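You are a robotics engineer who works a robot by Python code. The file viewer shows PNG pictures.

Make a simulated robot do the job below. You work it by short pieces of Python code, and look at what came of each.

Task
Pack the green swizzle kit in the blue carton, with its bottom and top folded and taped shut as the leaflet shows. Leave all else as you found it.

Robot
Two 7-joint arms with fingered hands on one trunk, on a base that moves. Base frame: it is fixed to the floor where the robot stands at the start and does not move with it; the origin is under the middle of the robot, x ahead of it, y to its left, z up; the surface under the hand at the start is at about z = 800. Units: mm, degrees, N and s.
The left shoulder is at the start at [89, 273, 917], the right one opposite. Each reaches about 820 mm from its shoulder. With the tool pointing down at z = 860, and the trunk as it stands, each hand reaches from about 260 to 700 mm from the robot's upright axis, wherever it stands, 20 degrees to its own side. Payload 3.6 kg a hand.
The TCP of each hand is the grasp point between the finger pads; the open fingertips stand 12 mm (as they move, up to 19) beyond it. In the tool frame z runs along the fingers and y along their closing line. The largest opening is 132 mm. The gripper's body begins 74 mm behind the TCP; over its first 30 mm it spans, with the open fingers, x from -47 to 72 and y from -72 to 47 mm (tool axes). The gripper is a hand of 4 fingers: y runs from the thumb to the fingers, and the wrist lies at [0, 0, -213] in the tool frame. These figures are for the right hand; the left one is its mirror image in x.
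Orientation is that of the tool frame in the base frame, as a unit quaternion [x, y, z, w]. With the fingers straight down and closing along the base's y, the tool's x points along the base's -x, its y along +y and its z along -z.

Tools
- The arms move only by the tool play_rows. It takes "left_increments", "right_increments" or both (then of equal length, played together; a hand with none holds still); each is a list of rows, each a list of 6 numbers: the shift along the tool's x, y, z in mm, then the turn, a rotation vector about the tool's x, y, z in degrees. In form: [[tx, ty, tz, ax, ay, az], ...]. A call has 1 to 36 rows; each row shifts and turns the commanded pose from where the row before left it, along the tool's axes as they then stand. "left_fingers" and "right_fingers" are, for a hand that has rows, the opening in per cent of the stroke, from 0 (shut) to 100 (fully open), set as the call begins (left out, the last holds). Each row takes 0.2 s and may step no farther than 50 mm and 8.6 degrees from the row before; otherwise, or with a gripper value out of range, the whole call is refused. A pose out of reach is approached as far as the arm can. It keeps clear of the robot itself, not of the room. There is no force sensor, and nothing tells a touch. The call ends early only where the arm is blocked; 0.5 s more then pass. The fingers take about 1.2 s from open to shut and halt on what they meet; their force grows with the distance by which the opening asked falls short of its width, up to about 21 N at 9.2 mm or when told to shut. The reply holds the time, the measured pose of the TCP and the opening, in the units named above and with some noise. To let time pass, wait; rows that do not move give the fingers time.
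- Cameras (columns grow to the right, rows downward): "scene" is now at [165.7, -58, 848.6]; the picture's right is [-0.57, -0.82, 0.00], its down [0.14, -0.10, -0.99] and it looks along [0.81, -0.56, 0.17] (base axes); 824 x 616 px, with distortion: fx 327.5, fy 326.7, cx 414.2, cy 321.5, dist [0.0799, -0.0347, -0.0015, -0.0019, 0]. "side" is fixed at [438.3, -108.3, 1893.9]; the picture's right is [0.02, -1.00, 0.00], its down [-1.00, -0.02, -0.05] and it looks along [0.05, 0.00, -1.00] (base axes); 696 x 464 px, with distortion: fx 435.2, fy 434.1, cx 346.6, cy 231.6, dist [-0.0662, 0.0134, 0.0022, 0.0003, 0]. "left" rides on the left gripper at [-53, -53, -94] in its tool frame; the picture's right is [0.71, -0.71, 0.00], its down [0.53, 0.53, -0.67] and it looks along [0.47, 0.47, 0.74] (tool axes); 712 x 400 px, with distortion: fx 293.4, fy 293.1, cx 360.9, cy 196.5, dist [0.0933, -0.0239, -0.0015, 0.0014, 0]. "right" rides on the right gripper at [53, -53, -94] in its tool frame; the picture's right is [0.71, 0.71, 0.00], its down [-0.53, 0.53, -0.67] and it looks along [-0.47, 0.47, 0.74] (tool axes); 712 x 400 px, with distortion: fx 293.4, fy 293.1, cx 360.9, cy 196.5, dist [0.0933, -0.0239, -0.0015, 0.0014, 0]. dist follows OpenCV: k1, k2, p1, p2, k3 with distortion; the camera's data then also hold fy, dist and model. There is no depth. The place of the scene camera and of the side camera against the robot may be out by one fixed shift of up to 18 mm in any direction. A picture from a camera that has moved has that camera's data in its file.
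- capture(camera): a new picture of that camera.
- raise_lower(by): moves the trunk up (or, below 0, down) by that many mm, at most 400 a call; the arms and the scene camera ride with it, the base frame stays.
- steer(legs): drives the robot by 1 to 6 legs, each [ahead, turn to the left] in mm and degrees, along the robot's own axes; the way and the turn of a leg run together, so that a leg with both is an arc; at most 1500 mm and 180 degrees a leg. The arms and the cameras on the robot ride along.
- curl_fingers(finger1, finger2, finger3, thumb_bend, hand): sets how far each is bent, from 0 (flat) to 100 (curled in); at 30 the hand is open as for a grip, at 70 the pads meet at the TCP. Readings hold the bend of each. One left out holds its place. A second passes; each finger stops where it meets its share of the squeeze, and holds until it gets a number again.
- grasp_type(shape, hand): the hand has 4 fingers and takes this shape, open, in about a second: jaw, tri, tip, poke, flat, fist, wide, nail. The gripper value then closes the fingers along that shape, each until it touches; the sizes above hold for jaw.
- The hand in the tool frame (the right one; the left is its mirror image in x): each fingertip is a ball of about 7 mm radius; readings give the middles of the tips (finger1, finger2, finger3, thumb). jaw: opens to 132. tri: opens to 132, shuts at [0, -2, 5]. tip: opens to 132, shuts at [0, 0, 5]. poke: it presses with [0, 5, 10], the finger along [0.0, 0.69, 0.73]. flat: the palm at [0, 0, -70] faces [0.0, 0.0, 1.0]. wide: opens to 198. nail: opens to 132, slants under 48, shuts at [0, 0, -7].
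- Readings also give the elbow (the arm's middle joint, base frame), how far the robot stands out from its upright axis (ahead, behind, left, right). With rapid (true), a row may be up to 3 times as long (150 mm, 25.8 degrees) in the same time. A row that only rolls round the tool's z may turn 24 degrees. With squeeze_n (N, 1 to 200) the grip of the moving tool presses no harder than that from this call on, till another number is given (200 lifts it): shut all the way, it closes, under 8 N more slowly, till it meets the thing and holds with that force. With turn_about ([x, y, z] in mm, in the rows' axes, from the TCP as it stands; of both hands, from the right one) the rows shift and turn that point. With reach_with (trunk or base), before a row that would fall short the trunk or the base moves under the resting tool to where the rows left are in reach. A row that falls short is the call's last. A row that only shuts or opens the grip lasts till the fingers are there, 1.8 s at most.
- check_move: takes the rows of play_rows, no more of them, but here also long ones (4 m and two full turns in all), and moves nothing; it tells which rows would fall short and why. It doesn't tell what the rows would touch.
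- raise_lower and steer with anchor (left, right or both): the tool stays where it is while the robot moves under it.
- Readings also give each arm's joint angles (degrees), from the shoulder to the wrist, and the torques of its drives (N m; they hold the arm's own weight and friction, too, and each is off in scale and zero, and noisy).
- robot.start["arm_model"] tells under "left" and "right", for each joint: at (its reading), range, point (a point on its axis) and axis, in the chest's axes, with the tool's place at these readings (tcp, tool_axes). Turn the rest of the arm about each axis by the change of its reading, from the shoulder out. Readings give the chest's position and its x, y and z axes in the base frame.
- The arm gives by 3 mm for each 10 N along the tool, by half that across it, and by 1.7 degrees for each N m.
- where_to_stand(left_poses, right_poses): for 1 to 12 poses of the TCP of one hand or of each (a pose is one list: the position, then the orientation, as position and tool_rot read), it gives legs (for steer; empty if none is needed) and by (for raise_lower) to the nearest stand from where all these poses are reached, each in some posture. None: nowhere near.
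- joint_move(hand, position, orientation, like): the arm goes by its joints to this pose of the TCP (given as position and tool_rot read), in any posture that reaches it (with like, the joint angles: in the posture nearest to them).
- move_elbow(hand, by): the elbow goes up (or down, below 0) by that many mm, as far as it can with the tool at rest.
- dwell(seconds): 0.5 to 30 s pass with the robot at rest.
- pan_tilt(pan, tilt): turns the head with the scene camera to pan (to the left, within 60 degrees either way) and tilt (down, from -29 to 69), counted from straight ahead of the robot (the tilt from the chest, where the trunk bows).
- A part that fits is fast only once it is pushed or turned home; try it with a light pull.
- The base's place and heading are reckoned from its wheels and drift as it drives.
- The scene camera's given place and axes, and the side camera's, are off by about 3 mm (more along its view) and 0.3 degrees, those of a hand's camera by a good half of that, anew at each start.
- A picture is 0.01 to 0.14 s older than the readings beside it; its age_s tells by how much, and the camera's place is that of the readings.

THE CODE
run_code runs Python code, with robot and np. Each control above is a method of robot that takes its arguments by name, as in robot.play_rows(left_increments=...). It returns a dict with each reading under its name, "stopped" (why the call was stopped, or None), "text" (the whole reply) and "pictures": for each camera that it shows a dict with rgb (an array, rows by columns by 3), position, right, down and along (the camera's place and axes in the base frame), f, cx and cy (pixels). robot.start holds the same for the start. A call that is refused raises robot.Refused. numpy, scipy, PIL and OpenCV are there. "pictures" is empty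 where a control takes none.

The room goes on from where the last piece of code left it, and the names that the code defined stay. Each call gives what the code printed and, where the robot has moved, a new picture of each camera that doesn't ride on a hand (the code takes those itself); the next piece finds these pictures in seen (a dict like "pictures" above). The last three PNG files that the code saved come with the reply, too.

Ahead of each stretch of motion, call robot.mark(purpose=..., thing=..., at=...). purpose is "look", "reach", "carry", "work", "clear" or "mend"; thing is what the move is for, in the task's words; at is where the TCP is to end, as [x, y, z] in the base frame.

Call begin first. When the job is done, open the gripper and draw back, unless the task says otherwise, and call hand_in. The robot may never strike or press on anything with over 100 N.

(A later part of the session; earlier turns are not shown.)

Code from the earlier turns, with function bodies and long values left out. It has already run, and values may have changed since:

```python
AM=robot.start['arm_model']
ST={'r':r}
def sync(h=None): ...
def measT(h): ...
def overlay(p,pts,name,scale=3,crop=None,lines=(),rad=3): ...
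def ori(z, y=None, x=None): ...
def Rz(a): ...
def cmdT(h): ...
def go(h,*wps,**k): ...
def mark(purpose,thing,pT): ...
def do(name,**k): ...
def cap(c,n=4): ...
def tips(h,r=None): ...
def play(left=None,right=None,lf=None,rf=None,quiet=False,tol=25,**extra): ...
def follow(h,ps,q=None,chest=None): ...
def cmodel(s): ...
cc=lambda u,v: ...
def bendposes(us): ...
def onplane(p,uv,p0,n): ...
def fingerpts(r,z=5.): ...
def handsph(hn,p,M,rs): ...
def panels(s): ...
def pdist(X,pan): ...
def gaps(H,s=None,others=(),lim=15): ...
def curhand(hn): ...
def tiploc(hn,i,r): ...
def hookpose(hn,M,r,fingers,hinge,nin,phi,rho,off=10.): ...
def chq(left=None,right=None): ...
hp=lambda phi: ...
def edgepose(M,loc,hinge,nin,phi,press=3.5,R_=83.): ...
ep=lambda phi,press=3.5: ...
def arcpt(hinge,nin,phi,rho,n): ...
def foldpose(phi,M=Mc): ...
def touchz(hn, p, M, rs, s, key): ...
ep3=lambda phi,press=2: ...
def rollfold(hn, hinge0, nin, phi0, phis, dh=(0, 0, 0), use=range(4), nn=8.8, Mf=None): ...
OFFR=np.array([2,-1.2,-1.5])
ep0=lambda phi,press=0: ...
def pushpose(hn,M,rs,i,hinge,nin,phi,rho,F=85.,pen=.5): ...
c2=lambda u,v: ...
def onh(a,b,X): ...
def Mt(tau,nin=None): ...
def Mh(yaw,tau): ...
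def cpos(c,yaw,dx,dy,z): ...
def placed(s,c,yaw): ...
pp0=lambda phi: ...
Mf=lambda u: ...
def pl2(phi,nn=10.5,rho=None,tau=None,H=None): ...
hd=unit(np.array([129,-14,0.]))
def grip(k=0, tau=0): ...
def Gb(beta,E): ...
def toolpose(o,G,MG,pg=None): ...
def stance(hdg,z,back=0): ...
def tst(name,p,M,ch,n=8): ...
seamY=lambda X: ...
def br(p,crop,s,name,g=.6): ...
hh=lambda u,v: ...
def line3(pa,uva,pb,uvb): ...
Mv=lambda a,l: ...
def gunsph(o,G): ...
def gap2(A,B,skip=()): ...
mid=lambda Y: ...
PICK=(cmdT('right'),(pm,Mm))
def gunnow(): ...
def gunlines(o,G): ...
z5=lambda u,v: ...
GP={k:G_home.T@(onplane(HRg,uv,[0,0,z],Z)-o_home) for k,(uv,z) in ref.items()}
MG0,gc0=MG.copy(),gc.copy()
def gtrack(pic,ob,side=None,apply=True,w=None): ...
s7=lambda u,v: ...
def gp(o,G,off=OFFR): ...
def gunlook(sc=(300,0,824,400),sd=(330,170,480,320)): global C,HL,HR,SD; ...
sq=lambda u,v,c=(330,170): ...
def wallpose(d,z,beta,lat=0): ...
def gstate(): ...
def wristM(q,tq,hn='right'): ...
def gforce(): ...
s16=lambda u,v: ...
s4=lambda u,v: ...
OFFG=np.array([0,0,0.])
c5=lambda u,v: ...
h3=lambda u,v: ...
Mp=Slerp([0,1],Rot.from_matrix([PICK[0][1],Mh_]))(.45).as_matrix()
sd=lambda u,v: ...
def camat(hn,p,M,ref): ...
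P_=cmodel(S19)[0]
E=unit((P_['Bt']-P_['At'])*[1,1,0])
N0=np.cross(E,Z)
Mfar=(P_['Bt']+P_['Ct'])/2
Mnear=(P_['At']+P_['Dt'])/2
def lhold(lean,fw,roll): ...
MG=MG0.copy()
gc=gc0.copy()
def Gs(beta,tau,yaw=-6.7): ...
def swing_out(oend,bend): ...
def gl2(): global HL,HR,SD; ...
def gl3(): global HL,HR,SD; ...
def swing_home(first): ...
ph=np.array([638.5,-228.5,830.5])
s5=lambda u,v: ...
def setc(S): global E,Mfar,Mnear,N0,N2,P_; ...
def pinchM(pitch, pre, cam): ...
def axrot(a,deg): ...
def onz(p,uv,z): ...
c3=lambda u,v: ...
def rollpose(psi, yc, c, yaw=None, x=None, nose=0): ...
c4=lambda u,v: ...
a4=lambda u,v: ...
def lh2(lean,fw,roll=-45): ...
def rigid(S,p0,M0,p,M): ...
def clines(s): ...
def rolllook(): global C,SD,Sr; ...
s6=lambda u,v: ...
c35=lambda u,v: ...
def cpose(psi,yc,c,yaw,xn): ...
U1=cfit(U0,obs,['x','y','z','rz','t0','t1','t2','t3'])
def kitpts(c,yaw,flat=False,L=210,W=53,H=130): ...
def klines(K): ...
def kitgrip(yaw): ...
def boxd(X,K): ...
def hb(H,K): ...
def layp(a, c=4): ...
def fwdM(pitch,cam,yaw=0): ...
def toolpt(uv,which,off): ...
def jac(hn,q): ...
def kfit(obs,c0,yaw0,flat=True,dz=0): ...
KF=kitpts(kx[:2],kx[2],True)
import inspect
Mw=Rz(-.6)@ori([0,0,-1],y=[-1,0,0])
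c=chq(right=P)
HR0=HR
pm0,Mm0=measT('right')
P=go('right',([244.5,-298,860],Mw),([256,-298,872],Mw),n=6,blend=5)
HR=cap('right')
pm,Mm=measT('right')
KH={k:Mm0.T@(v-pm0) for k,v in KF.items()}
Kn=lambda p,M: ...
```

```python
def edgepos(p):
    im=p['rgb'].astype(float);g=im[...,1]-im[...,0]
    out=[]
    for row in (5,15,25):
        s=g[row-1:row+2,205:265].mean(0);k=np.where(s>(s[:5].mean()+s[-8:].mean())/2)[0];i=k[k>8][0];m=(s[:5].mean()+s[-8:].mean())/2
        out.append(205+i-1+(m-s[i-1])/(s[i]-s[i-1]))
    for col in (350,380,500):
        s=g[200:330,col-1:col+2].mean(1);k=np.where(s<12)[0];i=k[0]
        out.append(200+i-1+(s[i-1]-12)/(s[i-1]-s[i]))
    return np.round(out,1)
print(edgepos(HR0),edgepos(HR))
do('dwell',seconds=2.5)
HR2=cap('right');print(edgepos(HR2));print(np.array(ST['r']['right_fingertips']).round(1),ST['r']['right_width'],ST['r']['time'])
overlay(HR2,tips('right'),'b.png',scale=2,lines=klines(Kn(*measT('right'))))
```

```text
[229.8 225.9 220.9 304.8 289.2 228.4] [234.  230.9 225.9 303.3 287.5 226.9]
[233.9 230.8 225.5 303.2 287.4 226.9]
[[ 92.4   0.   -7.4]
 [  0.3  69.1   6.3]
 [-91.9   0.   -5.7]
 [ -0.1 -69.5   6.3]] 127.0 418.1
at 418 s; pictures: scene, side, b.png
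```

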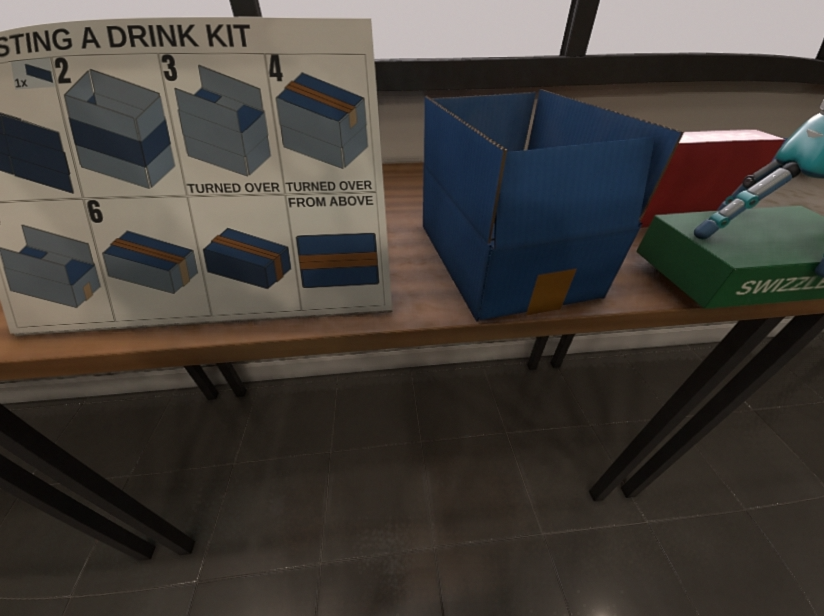

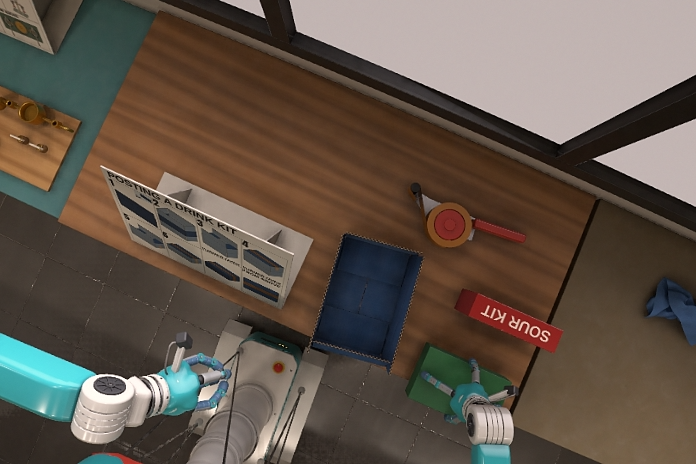

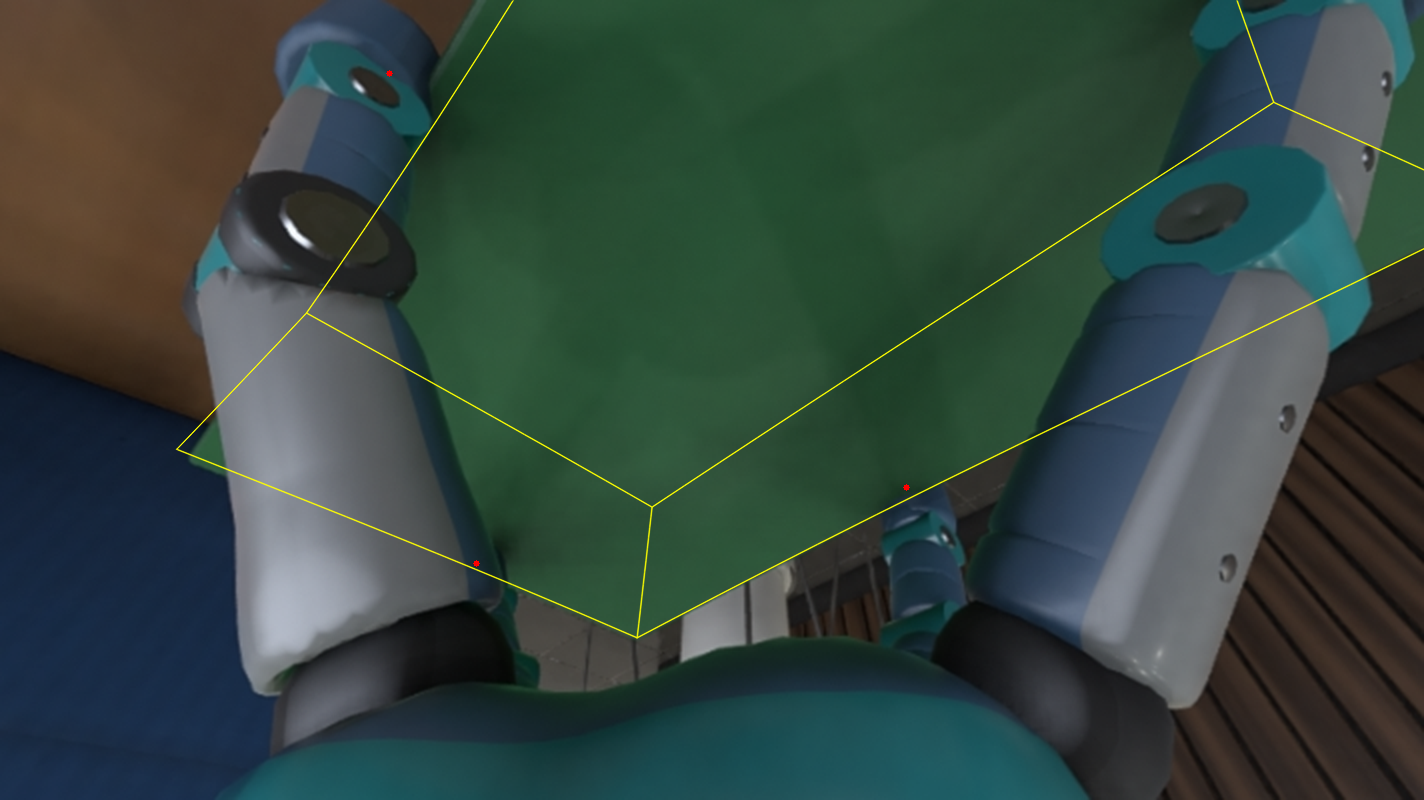

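```python
def clines2(s):
    P=cmodel(s)[0];L=[[P[k+'t'] for k in 'ABCDA'],[P[k+'b'] for k in 'ABCDA']]+[[P[k+'t'],P[k+'b']] for k in 'ABCD']
    return L+[[P[f't{i}ha'],P[f't{i}a'],P[f't{i}b'],P[f't{i}hb']] for i in range(4)]
print({k:(np.round(v,1) if np.isscalar(v) else '') for k,v in U1.items()})
setc(U1);print({k:v.round(1).tolist() for k,v in P_.items() if k[0] in 'tABCD'})
S=cap('side');SC=cap('scene')
overlay(S,[],'a.png',scale=6,crop=(290,220,450,385),lines=clines2(U1))
overlay(SC,[],'c.png',scale=3.5,crop=(400,70,720,330),lines=clines2(U1))
```

```text
{'x': np.float64(241.9), 'y': np.float64(-109.9), 'z': np.float64(904.7), 'rx': np.int64(0), 'ry': np.int64(0), 'rz': np.int64(0), 'R0': '', 'th': np.int64(90), 't0': np.float64(0.4), 't1': np.float64(-0.8), 't2': np.float64(-1.0), 't3': np.float64(21.1), 'b0': np.int64(90), 'b1': np.int64(90), 'b2': np.int64(90), 'b3': np.int64(90), 'L': np.float64(260.0), 'W': np.float64(171.0), 'H': np.float64(102.0), 'FL': np.float64(85.5), 'FS': np.float64(83.0), 'g': np.float64(3.0), 'ds': np.float64(3.0)}
yaw 7.7 far [488.1   9.7 904.7] near [230.4 -25.1 904.7]
{'At': [241.9, -109.9, 904.7], 'Ab': [241.9, -109.9, 802.7], 't0a': [244.8, -108.9, 990.2], 't0b': [496.5, -74.9, 990.2], 't0ha': [244.8, -109.5, 904.7], 't0hb': [496.5, -75.4, 904.7], 'Bt': [499.5, -75.0, 904.7], 'Bb': [499.5, -75.0, 802.7], 't1a': [500.3, -71.9, 984.7], 't1b': [478.2, 91.6, 984.7], 't1ha': [499.1, -72.1, 901.7], 't1hb': [477.0, 91.5, 901.7], 'Ct': [476.6, 94.4, 904.7], 'Cb': [476.6, 94.4, 802.7], 't2a': [473.4, 95.5, 990.2], 't2b': [221.7, 61.4, 990.2], 't2ha': [473.6, 94.0, 904.7], 't2hb': [221.9, 60.0, 904.7], 'Dt': [219.0, 59.6, 904.7], 'Db': [219.0, 59.6, 802.7], 't3a': [249.0, 60.6, 979.1], 't3b': [271.1, -102.9, 979.1], 't3ha': [219.4, 56.6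, 901.7], 't3hb': [241.5, -106.9, 901.7]}
at 418 s; pictures: a.png, c.png
```

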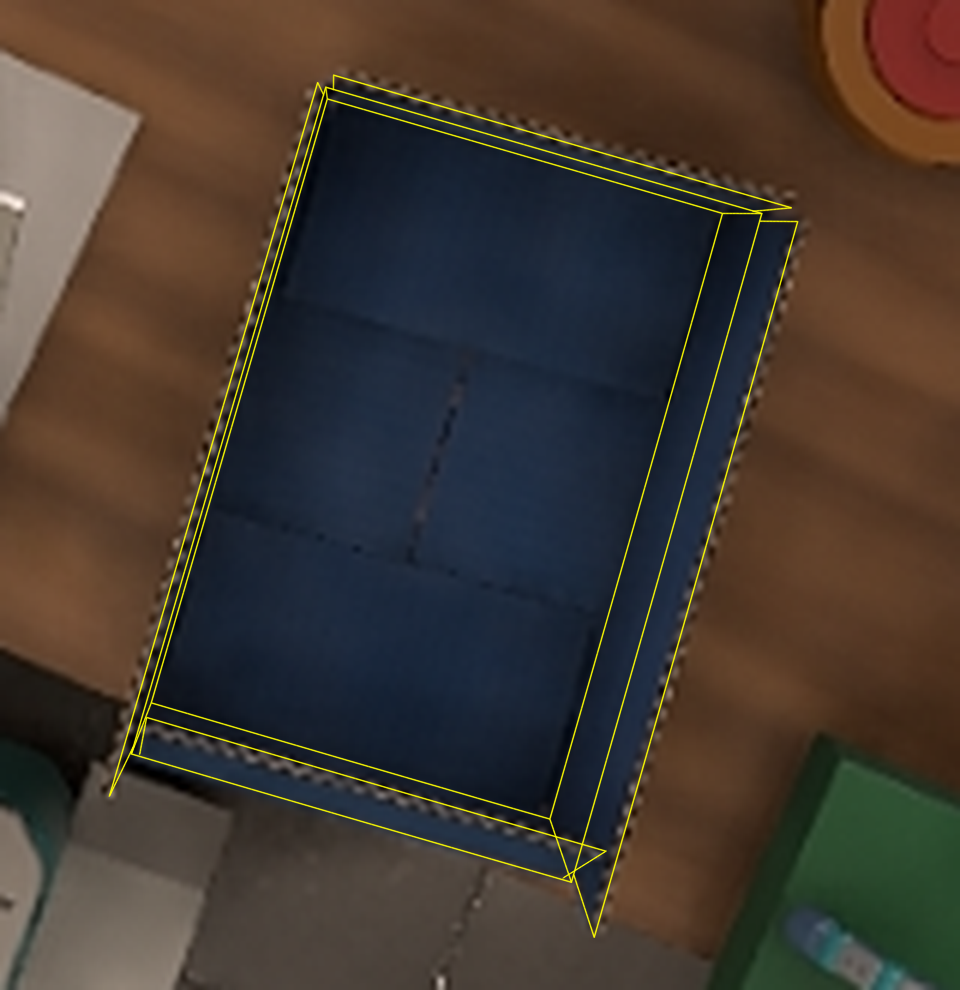

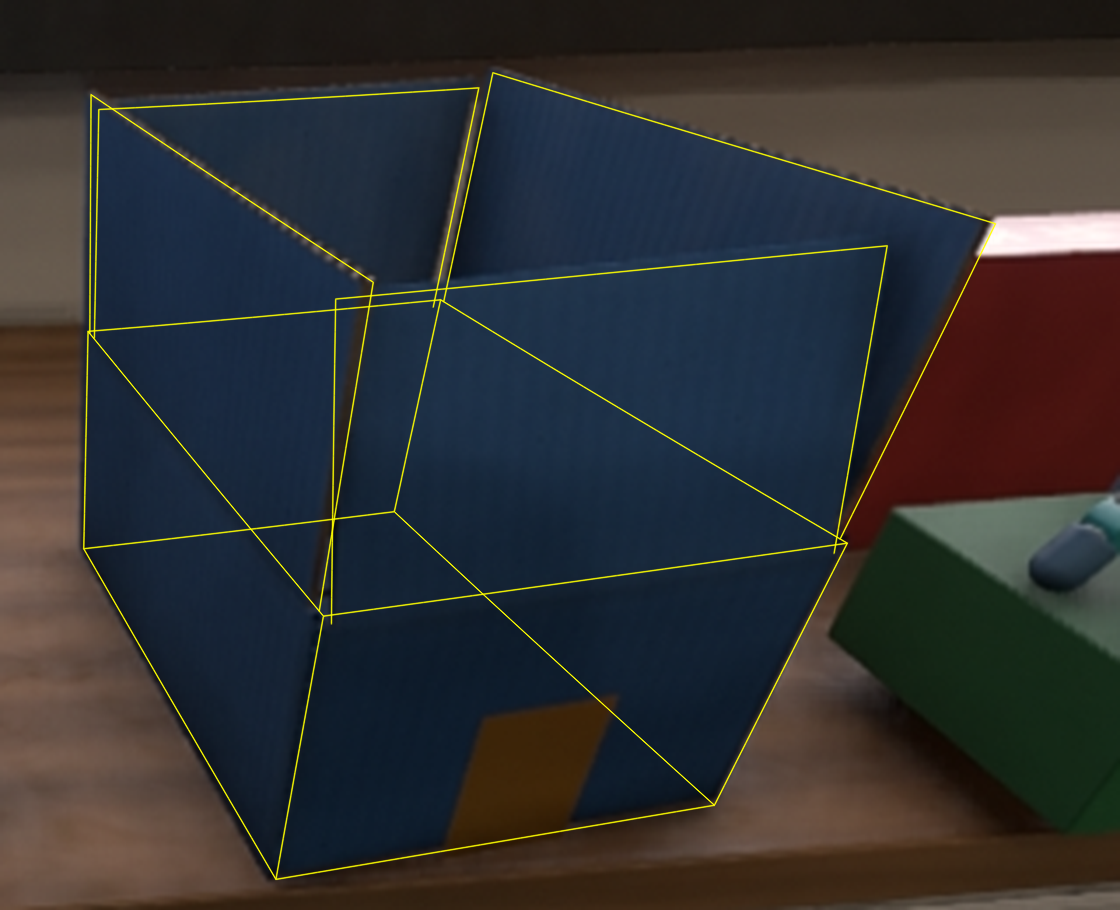

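```python
C0=(Mfar+Mnear)/2
Mo=lambda yaw:Rz(yaw)@ori([0,0,-1],y=[-1,0,0])
pa=C0+11*E;pa[2]=1058
P=go('right',([280,-290,930],Mo(-3)),([305,-272,1020],Mo(-22)),([325,-215,1066],Mo(-48)),([358,-90,1066],Mo(-76)),(pa,Mo(-82.3)),step=20,rstep=5,blend=30)
# ease the start and end a little more
print(len(P),chq(right=P))
# clearance of the kit to the flaps along the way
def kitcloud(p,M):
    g=np.array([[x,y,z] for x in np.linspace(-108,102,15) for y in np.linspace(-66,66,9) for z in (0,27,54) if abs(x+3)>104 or abs(y)>65 or z>50]);return p+g@M.T
pans=panels(U1)
print([round(min(pdist(kitcloud(p,M),pans[k]).min() for k in('t0','t1','t2','t3','W0')),0) for p,M in P])
F=follow('right',P);print(np.array([f[0] for f in F])[::4].round(0));print(AM['right']['range'])
```

```text
26 every row is in reach
[np.float64(77.0), np.float64(75.0), np.float64(72.0), np.float64(67.0), np.float64(60.0), np.float64(53.0), np.float64(48.0), np.float64(44.0), np.float64(38.0), np.float64(30.0), np.float64(22.0), np.float64(14.0), np.float64(12.0), np.float64(16.0), np.float64(19.0), np.float64(20.0), np.float64(20.0), np.float64(20.0), np.float64(20.0), np.float64(20.0), np.float64(19.0), np.float64(18.0), np.float64(16.0), np.float64(15.0), np.float64(16.0), np.float64(21.0)]
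[[  43.   73.  -53.   82.   83.  -77. -159.]
 [  51.   72.  -51.   80.   85.  -86. -152.]
 [  60.   71.  -50.   77.   86.  -95. -136.]
 [  67.   67.  -50.   75.   86. -100. -113.]
 [  72.   58.  -51.   73.   84. -103.  -89.]
 [  77.   48.  -53.   67.   81. -103.  -68.]
 [  81.   37.  -55.   59.   79. -102.  -58.]]
[[-66.0, 170.0], [-23.0, 147.0], [-147.0, 147.0], [2.0, 144.0], [-164.0, 164.0], [-115.0, 115.0], [-172.0, 172.0]]
at 418 s; pictures: scene, side
```

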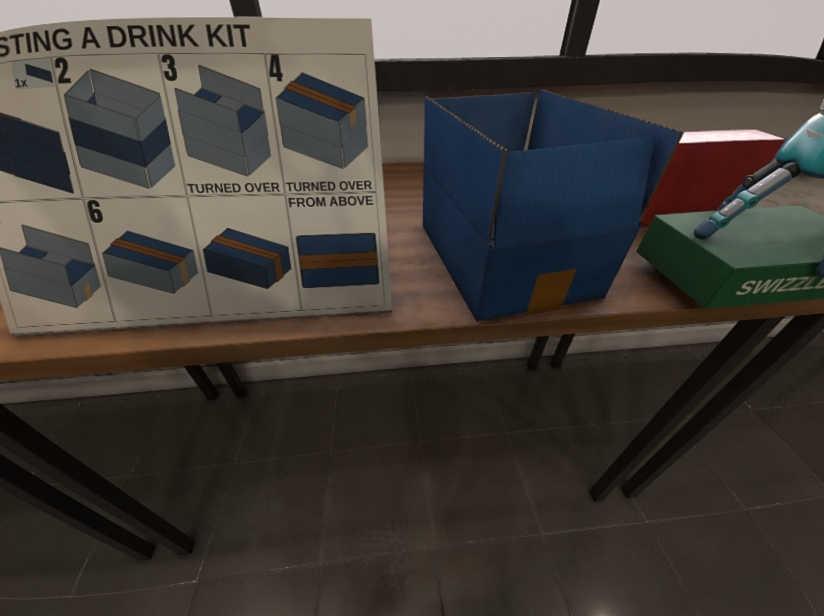

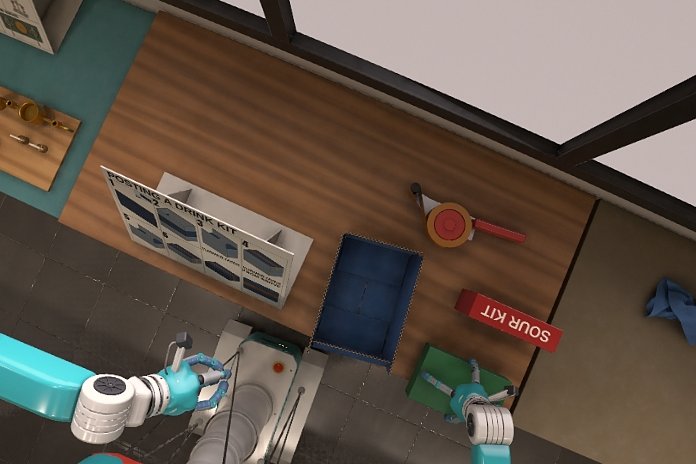

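```python
P=go('right',([280,-295,930],Mo(-3)),([303,-285,1025],Mo(-22)),([322,-230,1070],Mo(-48)),([358,-90,1068],Mo(-76)),(pa,Mo(-82.3)),step=20,rstep=5,blend=30)
print(len(P),min(min(pdist(kitcloud(p,M),pans[k]).min() for k in('t0','t1','t2','t3','W0')) for p,M in P))
assert chq(right=P).startswith('every')
mark('carry','green swizzle kit',pa)
play(right=P)
print(np.array(ST['r']['right_fingertips']).round(1))
HR=cap('right');print(edgepos(HR));pm,Mm=measT('right')
overlay(HR,tips('right'),'b.png',scale=2,lines=klines(Kn(pm,Mm))[1:2]+clines2(U1)[-4:])
S=cap('side');SC=cap('scene')
overlay(S,tips('right'),'a.png',scale=6,crop=(290,220,450,385),lines=clines2(U1)[-4:]+klines(Kn(pm,Mm)))
overlay(SC,tips('right'),'c.png',scale=3.5,crop=(400,0,720,260),lines=clines2(U1)[-4:]+klines(Kn(pm,Mm)))
```

```text
27 15.186365924257508
t 423.9 stopped None []
right T [ 370.6   -5.9 1059.4] x [-0.99, -0.13, 0.0] y [-0.13, 0.99, -0.0] z [-0.0, -0.0, -1.0] w 126.9 tip [9.0, 32.0, 10.0, 32.0]
   err [0.5 0.3 1.4] [-0.   0.1 -0. ] q [81.4, 36.4, -54.6, 58.6, 78.9, -102.1, -57.7] elb [ 132.4 -164.5 1217.5] leaf 183 tq [19.9, 6.86, 6.41, 1.98, -0.02, 0.05, -0.07]
chest [-229.7  170.7 1209.5] heading 3.9
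[[ 92.5   0.2  -5.7]
 [  0.3  69.1   6.3]
 [-91.9   0.   -5.7]
 [ -0.1 -69.5   6.3]]
[234.  229.6 224.9 302.2 286.3 225.9]
at 424 s; pictures: scene, side, b.png, a.png, c.png
```

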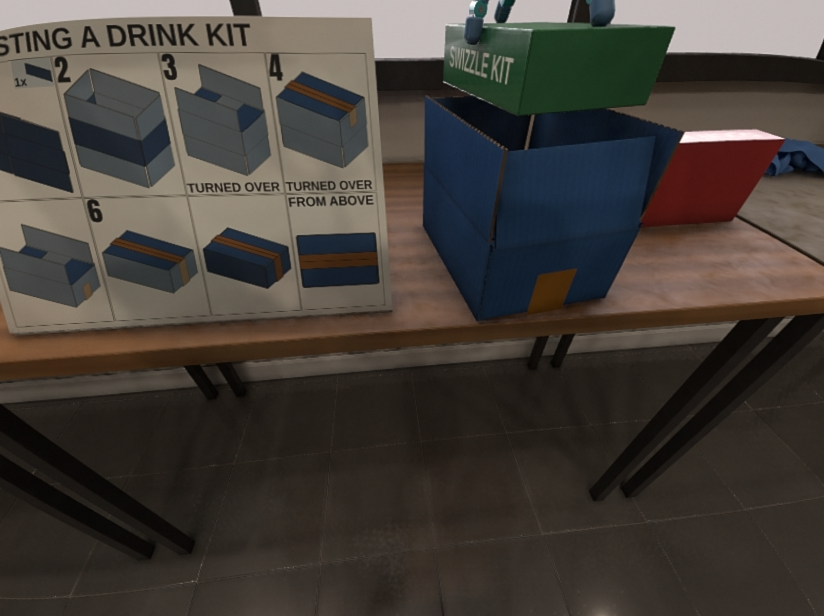

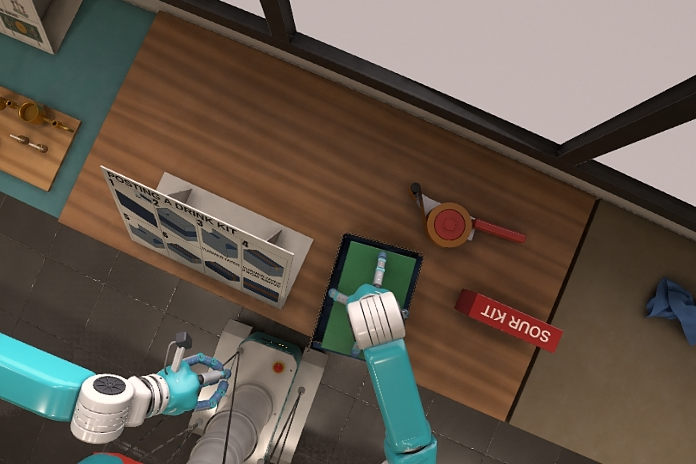

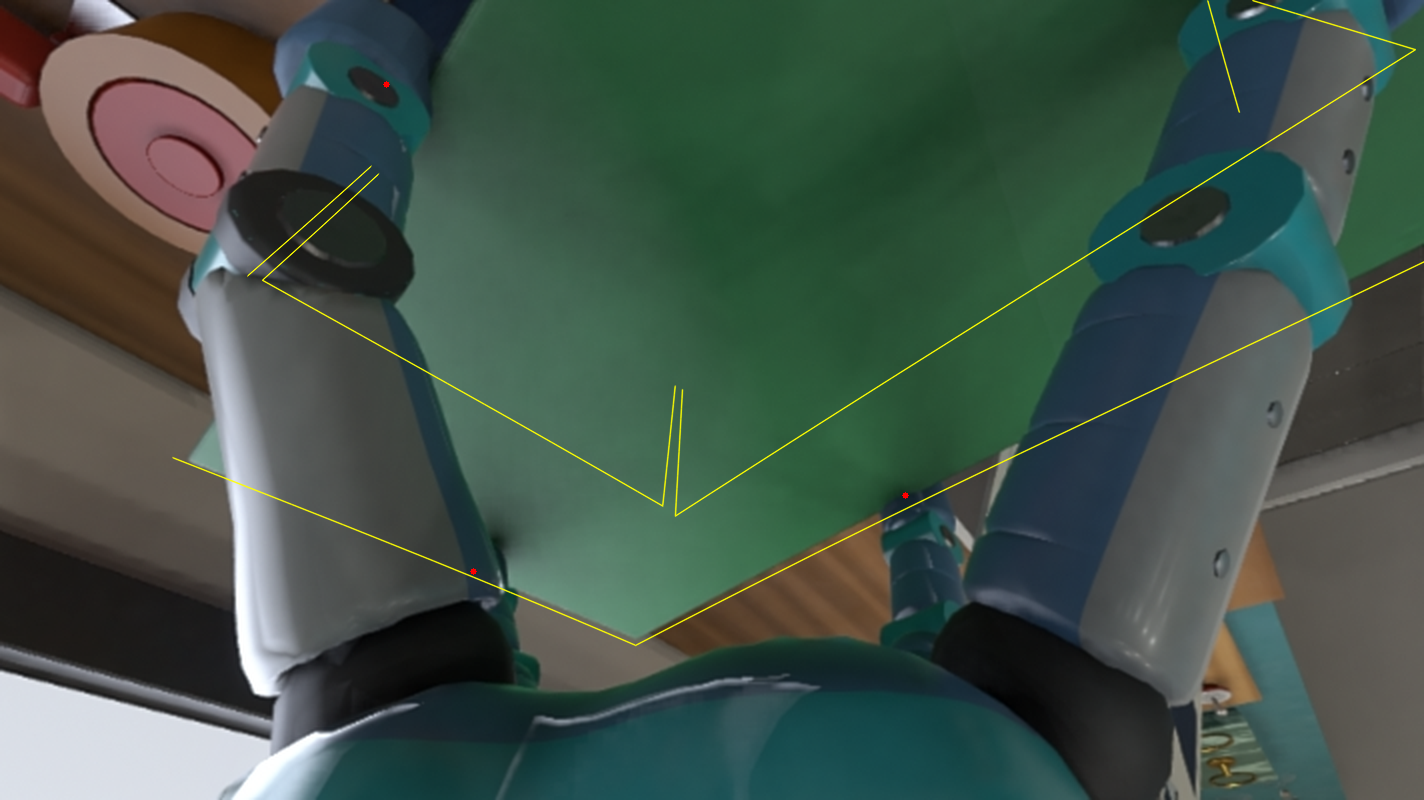

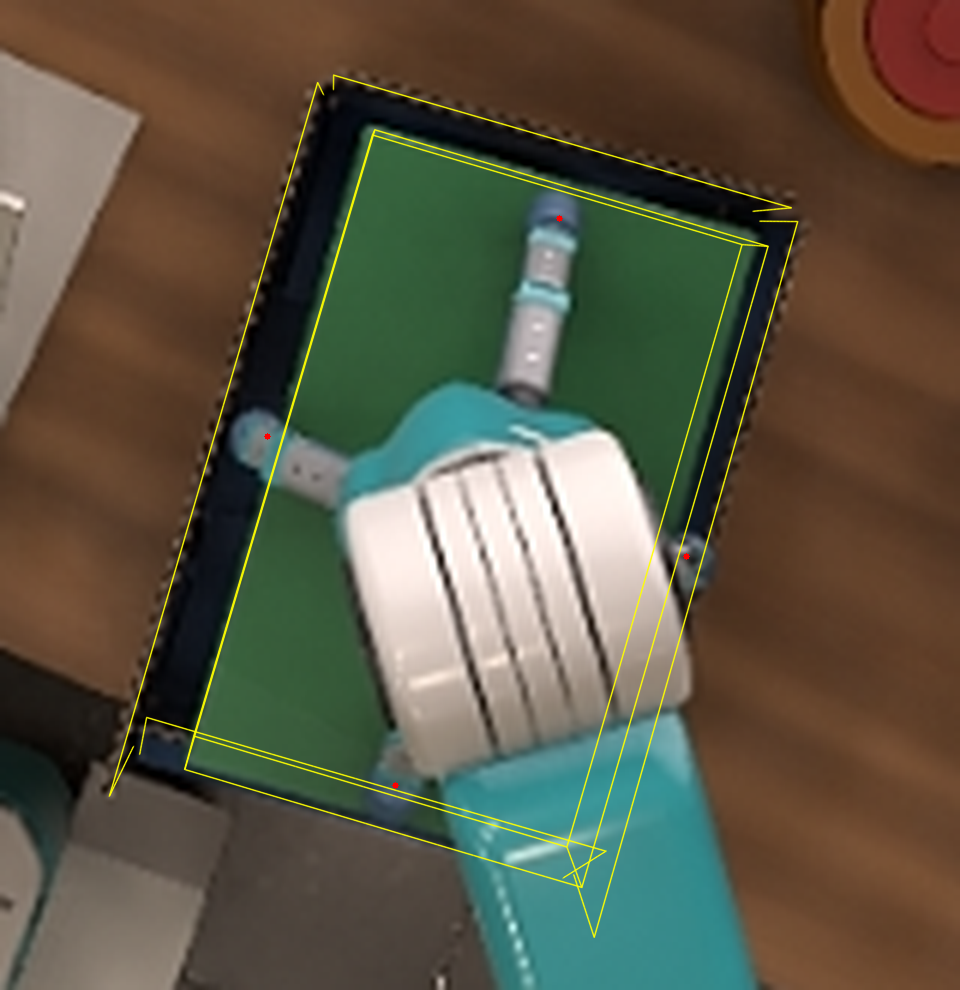

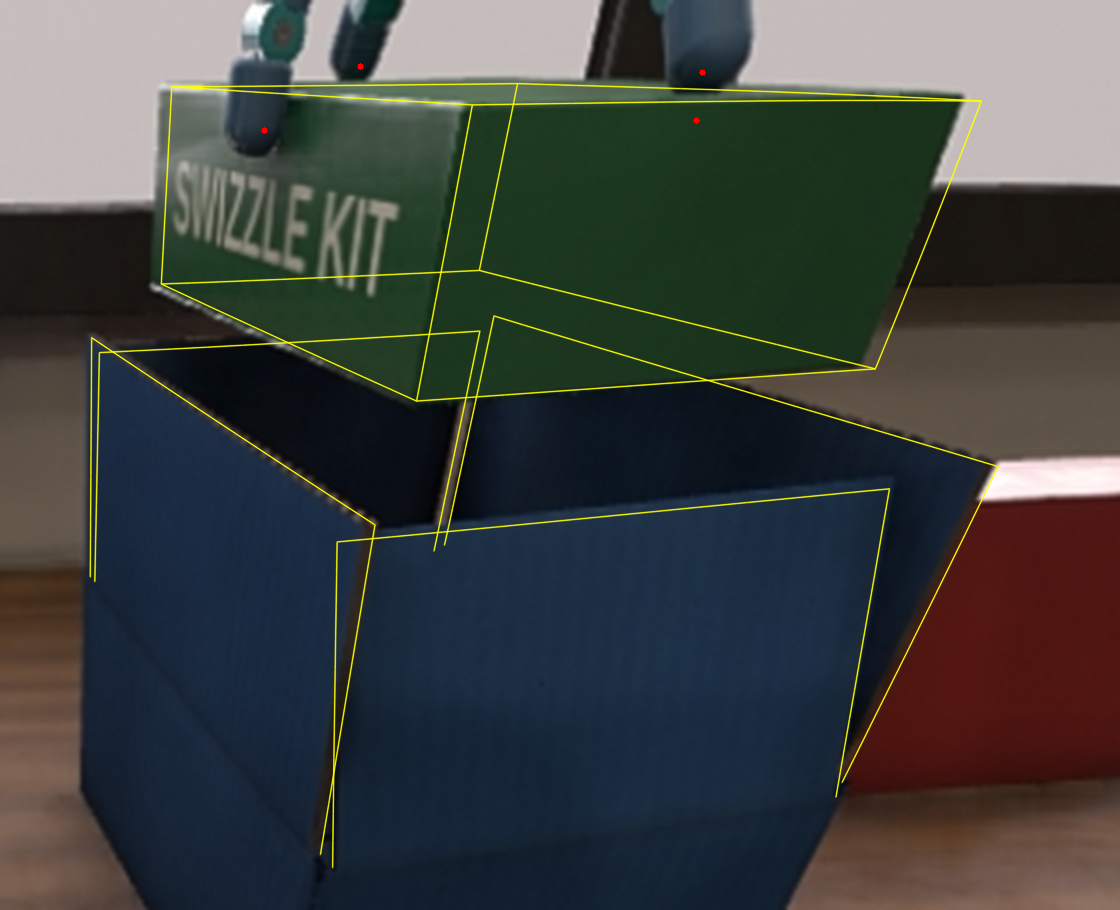

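```python
pb=C0+11*E+2.2*N0
wp=lambda d,z:np.r_[(C0+d*E+2.2*N0)[:2],z]
P=go('right',(wp(11,1035),Mo(-82.3)),(wp(11,930),Mo(-82.3)),(wp(6,868),Mo(-82.3)),step=18,blend=10)
assert chq(right=P).startswith('every')
mark('carry','green swizzle kit',P[-1][0])
play(right=P)
print(np.array(ST['r']['right_fingertips']).round(1))
HR=cap('right');print(edgepos(HR));pm,Mm=measT('right')
overlay(HR,tips('right'),'b.png',scale=2,lines=klines(Kn(pm,Mm))[1:2]+clines2(U1)[:1])
S=cap('side');SC=cap('scene')
overlay(S,tips('right'),'a.png',scale=6,crop=(290,220,450,385),lines=clines2(U1)[-4:])
overlay(SC,[],'c.png',scale=3.5,crop=(400,70,720,330),lines=clines2(U1))
```

```text
t 427.0 stopped None []
right T [364.9  -8.5 870. ] x [-0.99, -0.14, 0.0] y [-0.14, 0.99, -0.0] z [-0.0, -0.0, -1.0] w 126.9 tip [9.0, 32.0, 10.0, 32.0]
   err [-0.6  0.5  2. ] [-0.1  0.2  0.2] q [66.3, 29.7, -59.9, 52.9, 70.9, -84.0, -61.0] elb [ 118.6 -159.8 1125. ] leaf 171 tq [20.41, 6.45, 5.84, 2.79, -0.06, -0.07, 0.0]
chest [-231.3  171.3 1208.8] heading 3.9
[[ 92.4   0.2  -6.7]
 [  0.3  69.1   6.3]
 [-91.9   0.   -5.7]
 [ -0.1 -69.5   6.3]]
[235.  232.3 224.5 302.1 286.7 224.5]
at 427 s; pictures: scene, side, b.png, a.png, c.png
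```

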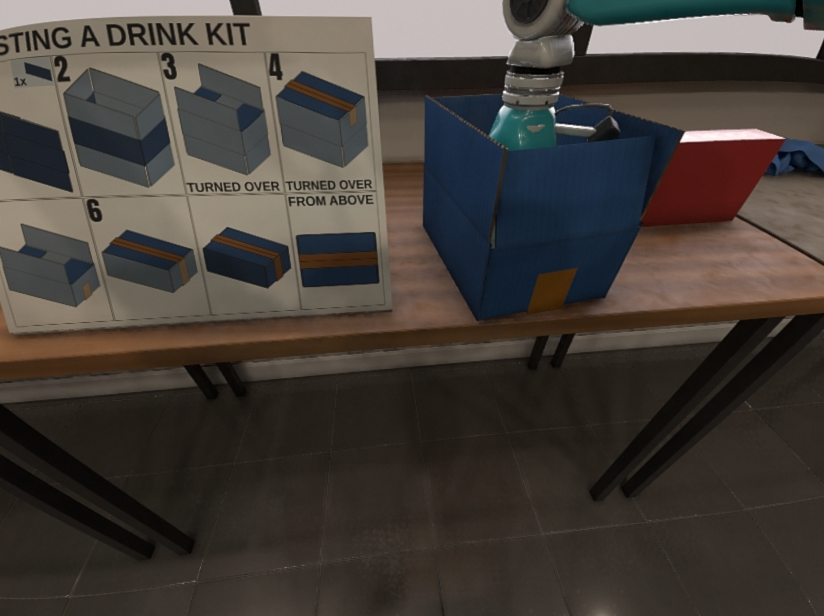

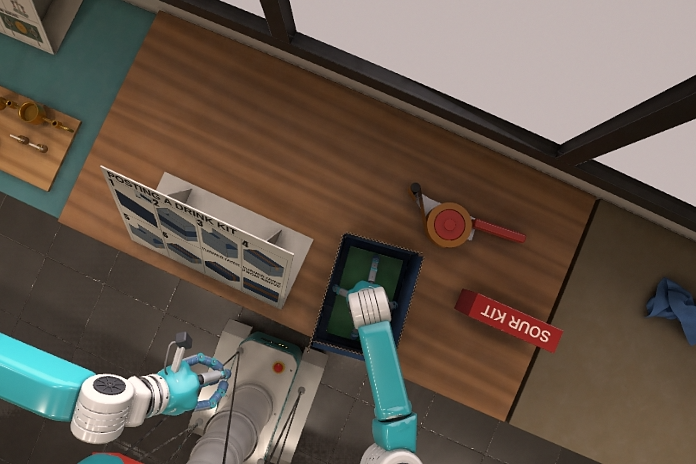

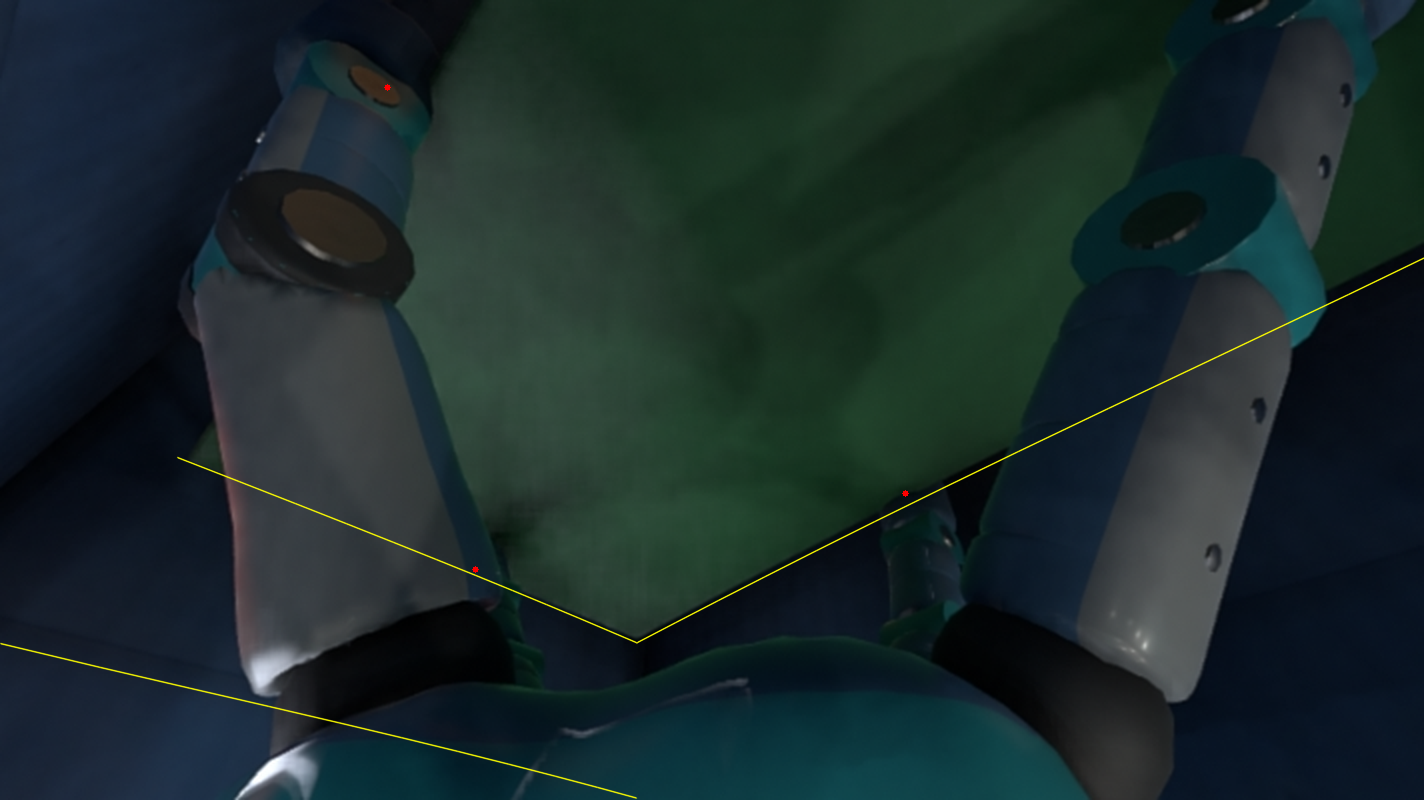

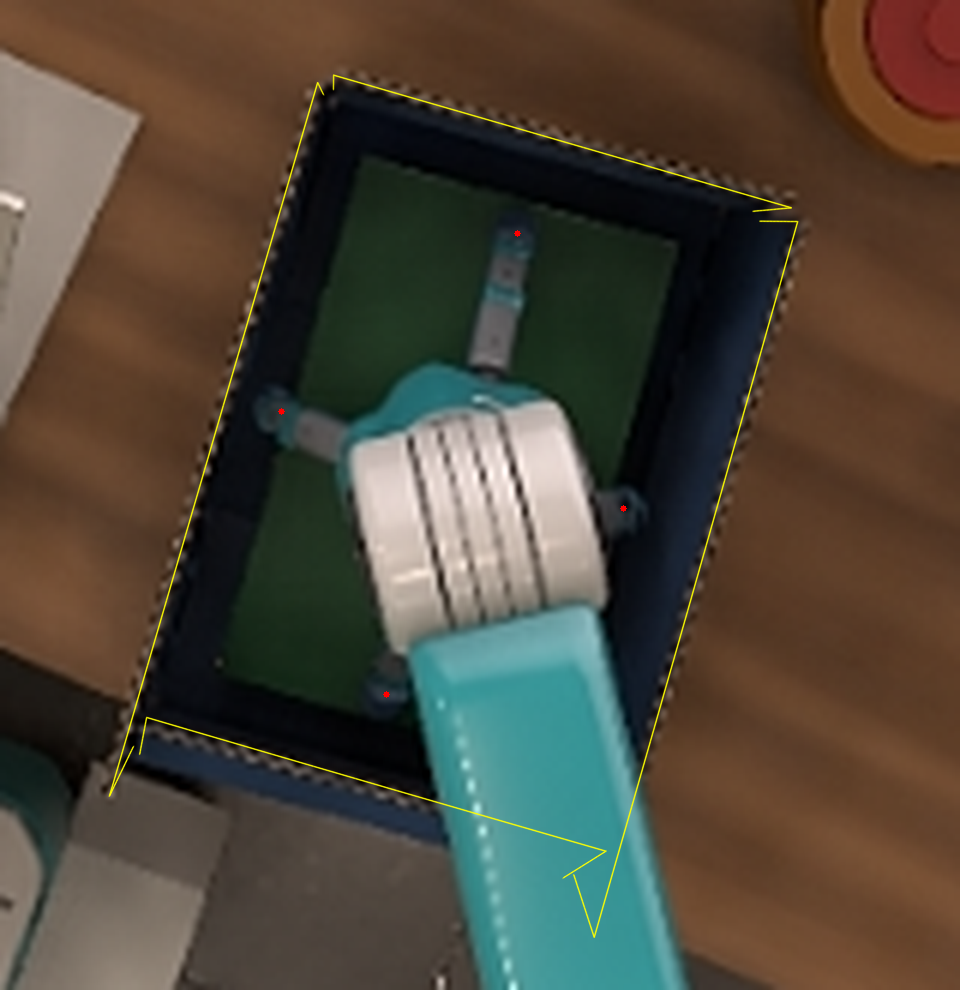

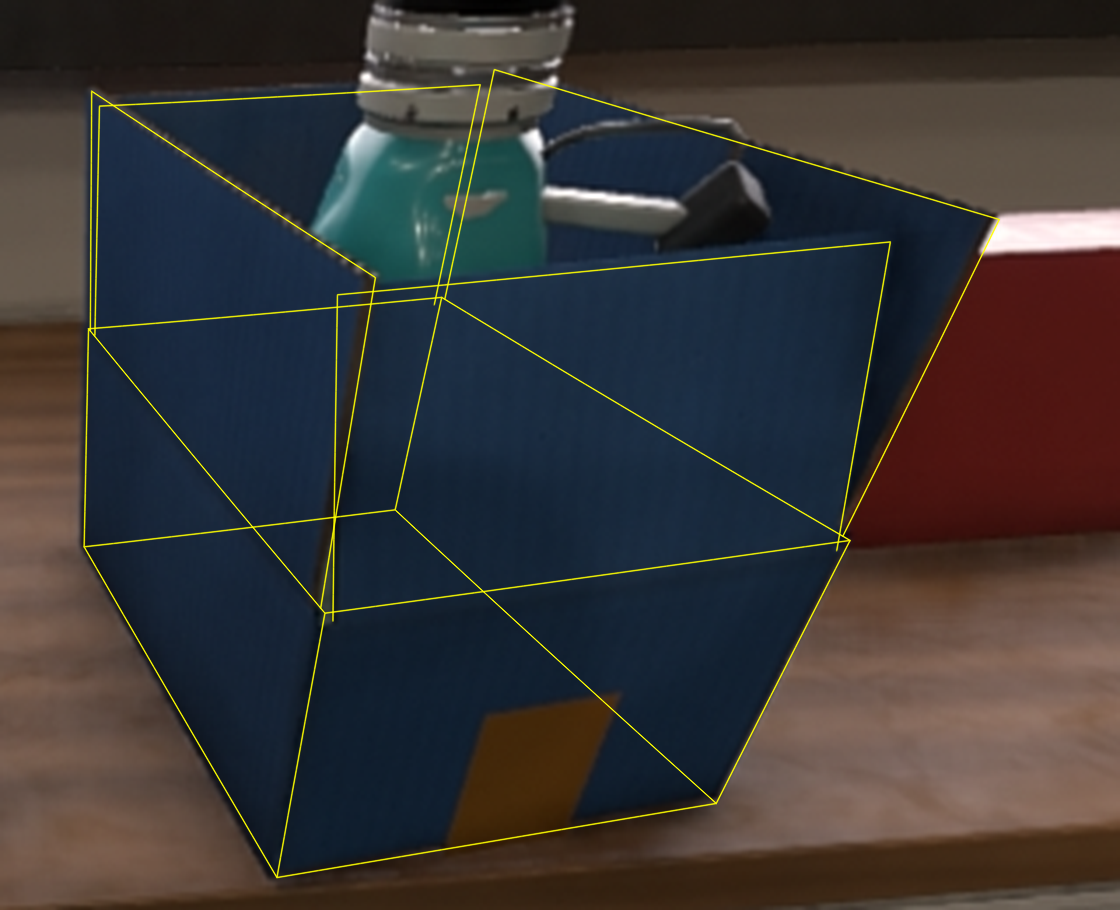

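```python
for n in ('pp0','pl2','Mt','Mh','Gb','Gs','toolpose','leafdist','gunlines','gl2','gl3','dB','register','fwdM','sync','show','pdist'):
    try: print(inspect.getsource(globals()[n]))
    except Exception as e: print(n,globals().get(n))
print('MG0',MG0.round(3).tolist(),'gc0',gc0,'OFFG',OFFG,'OFFR',OFFR,'hd',hd,'GP',GP)
print('MG',MG.round(3).tolist(),gc)
print(PICK, ph, Mp.round(2))
for k,v in list(globals().items()):
    if isinstance(v,dict) and 'th' in v and 'R0' in v:
        P=cmodel(v)[0];e=P['Bt']-P['At'];print(k,'near',((P['At']+P['Dt'])/2).round(0),'far',((P['Bt']+P['Ct'])/2).round(0),[round(float(v[f'b{i}'])) for i in range(4)])
```

```text
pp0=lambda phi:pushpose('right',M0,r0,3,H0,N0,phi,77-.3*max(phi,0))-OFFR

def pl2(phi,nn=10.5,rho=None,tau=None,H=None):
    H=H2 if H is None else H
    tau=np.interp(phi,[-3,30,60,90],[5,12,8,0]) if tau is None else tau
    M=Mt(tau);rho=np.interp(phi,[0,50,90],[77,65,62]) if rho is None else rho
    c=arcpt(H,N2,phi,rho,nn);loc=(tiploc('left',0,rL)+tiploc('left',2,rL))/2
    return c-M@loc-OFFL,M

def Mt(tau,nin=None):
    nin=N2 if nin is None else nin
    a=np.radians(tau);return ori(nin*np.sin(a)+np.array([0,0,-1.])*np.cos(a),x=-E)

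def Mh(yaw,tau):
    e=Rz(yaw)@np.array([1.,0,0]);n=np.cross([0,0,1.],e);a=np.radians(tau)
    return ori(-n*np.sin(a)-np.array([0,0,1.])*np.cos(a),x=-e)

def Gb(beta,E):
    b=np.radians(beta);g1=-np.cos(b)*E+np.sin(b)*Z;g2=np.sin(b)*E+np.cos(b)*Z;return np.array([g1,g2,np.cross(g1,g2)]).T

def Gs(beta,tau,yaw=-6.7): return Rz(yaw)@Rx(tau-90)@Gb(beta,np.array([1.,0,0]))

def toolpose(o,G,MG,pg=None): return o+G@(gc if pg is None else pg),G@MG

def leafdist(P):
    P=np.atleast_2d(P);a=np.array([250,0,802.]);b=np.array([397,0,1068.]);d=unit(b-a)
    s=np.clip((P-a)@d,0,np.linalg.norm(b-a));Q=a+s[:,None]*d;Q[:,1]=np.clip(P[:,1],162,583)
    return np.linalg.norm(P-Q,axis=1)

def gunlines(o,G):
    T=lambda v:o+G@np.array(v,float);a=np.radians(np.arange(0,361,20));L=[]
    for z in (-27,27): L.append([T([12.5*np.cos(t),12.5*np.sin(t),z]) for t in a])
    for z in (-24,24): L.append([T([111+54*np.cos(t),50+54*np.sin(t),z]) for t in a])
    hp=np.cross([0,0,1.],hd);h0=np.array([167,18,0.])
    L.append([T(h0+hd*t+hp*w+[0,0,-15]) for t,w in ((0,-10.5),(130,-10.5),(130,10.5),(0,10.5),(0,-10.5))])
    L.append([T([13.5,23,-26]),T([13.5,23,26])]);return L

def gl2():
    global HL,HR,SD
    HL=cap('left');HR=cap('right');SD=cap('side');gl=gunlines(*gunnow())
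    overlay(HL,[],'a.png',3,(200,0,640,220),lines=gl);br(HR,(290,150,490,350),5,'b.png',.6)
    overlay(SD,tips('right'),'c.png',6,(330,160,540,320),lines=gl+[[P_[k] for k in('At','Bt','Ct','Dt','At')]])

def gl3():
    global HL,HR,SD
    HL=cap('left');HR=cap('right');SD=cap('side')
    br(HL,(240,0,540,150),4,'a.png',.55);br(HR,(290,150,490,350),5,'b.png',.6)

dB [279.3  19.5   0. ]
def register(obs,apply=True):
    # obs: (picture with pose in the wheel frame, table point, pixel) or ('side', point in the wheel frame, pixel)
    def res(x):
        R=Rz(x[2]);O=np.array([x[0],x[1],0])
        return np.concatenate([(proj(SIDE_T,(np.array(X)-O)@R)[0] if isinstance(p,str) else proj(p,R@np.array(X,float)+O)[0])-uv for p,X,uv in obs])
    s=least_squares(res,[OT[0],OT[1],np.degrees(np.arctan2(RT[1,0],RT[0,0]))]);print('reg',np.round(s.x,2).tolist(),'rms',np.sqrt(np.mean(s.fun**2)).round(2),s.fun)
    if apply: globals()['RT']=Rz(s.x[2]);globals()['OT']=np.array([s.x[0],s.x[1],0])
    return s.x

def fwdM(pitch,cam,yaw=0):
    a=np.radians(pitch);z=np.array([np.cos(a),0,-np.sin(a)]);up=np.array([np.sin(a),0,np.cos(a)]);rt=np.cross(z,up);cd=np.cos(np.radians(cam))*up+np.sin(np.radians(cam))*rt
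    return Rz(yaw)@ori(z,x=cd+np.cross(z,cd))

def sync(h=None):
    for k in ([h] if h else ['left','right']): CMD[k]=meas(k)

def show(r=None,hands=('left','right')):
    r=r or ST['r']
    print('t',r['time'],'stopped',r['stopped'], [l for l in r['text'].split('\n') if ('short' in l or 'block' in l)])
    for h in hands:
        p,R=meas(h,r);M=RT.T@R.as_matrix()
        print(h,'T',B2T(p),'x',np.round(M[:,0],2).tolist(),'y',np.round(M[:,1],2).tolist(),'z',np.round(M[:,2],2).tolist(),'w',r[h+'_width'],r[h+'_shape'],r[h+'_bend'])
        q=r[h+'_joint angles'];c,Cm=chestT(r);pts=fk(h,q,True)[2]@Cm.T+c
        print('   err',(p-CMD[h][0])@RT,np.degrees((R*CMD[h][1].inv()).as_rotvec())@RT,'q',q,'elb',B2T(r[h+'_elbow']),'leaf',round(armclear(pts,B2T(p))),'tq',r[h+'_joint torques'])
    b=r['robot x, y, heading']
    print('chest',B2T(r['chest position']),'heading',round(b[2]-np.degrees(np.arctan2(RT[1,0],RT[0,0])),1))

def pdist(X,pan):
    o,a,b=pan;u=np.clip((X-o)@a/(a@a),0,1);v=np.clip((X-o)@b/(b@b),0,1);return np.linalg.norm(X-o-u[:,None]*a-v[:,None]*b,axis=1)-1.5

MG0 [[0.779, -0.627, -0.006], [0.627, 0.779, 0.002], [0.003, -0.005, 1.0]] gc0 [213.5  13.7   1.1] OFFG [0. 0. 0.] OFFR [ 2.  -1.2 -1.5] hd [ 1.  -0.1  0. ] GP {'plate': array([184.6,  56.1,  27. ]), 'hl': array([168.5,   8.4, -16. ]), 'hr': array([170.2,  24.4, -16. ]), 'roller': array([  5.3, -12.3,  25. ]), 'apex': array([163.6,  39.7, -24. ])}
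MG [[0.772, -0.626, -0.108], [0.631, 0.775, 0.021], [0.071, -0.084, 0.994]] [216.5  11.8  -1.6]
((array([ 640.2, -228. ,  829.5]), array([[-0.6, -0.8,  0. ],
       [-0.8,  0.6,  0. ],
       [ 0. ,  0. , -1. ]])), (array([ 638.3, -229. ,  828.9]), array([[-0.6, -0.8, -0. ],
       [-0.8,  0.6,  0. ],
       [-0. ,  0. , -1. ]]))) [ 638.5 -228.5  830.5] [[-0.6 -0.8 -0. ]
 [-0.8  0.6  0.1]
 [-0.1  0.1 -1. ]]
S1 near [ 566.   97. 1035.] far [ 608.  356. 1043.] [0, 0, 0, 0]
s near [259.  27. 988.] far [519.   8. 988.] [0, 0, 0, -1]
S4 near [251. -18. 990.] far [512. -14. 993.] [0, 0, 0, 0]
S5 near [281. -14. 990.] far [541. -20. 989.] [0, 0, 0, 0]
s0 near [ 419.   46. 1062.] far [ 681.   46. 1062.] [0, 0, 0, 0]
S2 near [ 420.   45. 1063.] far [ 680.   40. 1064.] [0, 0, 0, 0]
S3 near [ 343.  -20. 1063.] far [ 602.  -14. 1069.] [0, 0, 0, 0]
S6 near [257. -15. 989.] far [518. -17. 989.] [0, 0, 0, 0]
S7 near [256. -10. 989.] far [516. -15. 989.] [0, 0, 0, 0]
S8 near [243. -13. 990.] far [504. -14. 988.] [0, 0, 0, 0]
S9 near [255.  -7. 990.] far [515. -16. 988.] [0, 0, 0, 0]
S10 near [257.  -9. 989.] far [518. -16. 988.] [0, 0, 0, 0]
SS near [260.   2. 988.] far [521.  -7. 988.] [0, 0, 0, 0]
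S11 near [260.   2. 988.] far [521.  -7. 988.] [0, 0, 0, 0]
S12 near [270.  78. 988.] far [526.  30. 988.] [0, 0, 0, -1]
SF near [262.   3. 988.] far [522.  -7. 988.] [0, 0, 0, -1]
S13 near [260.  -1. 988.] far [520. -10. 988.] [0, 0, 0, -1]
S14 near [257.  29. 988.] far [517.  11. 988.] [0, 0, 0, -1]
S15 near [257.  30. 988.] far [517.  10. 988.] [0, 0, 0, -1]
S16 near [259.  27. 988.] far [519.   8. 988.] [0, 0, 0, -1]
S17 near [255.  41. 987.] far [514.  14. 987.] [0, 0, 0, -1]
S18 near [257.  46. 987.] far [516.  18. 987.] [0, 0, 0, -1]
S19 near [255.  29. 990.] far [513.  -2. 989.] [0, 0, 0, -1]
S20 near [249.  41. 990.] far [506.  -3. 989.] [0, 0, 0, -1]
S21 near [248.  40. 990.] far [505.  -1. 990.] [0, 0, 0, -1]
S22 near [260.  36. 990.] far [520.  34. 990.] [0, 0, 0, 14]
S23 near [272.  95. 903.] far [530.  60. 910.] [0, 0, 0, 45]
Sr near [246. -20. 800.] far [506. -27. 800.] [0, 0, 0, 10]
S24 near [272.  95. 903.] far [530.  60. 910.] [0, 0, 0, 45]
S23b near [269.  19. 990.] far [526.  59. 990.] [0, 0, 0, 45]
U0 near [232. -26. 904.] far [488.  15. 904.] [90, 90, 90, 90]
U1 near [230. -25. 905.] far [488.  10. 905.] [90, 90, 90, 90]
at 427 s; pictures: none, as the robot has not moved
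```

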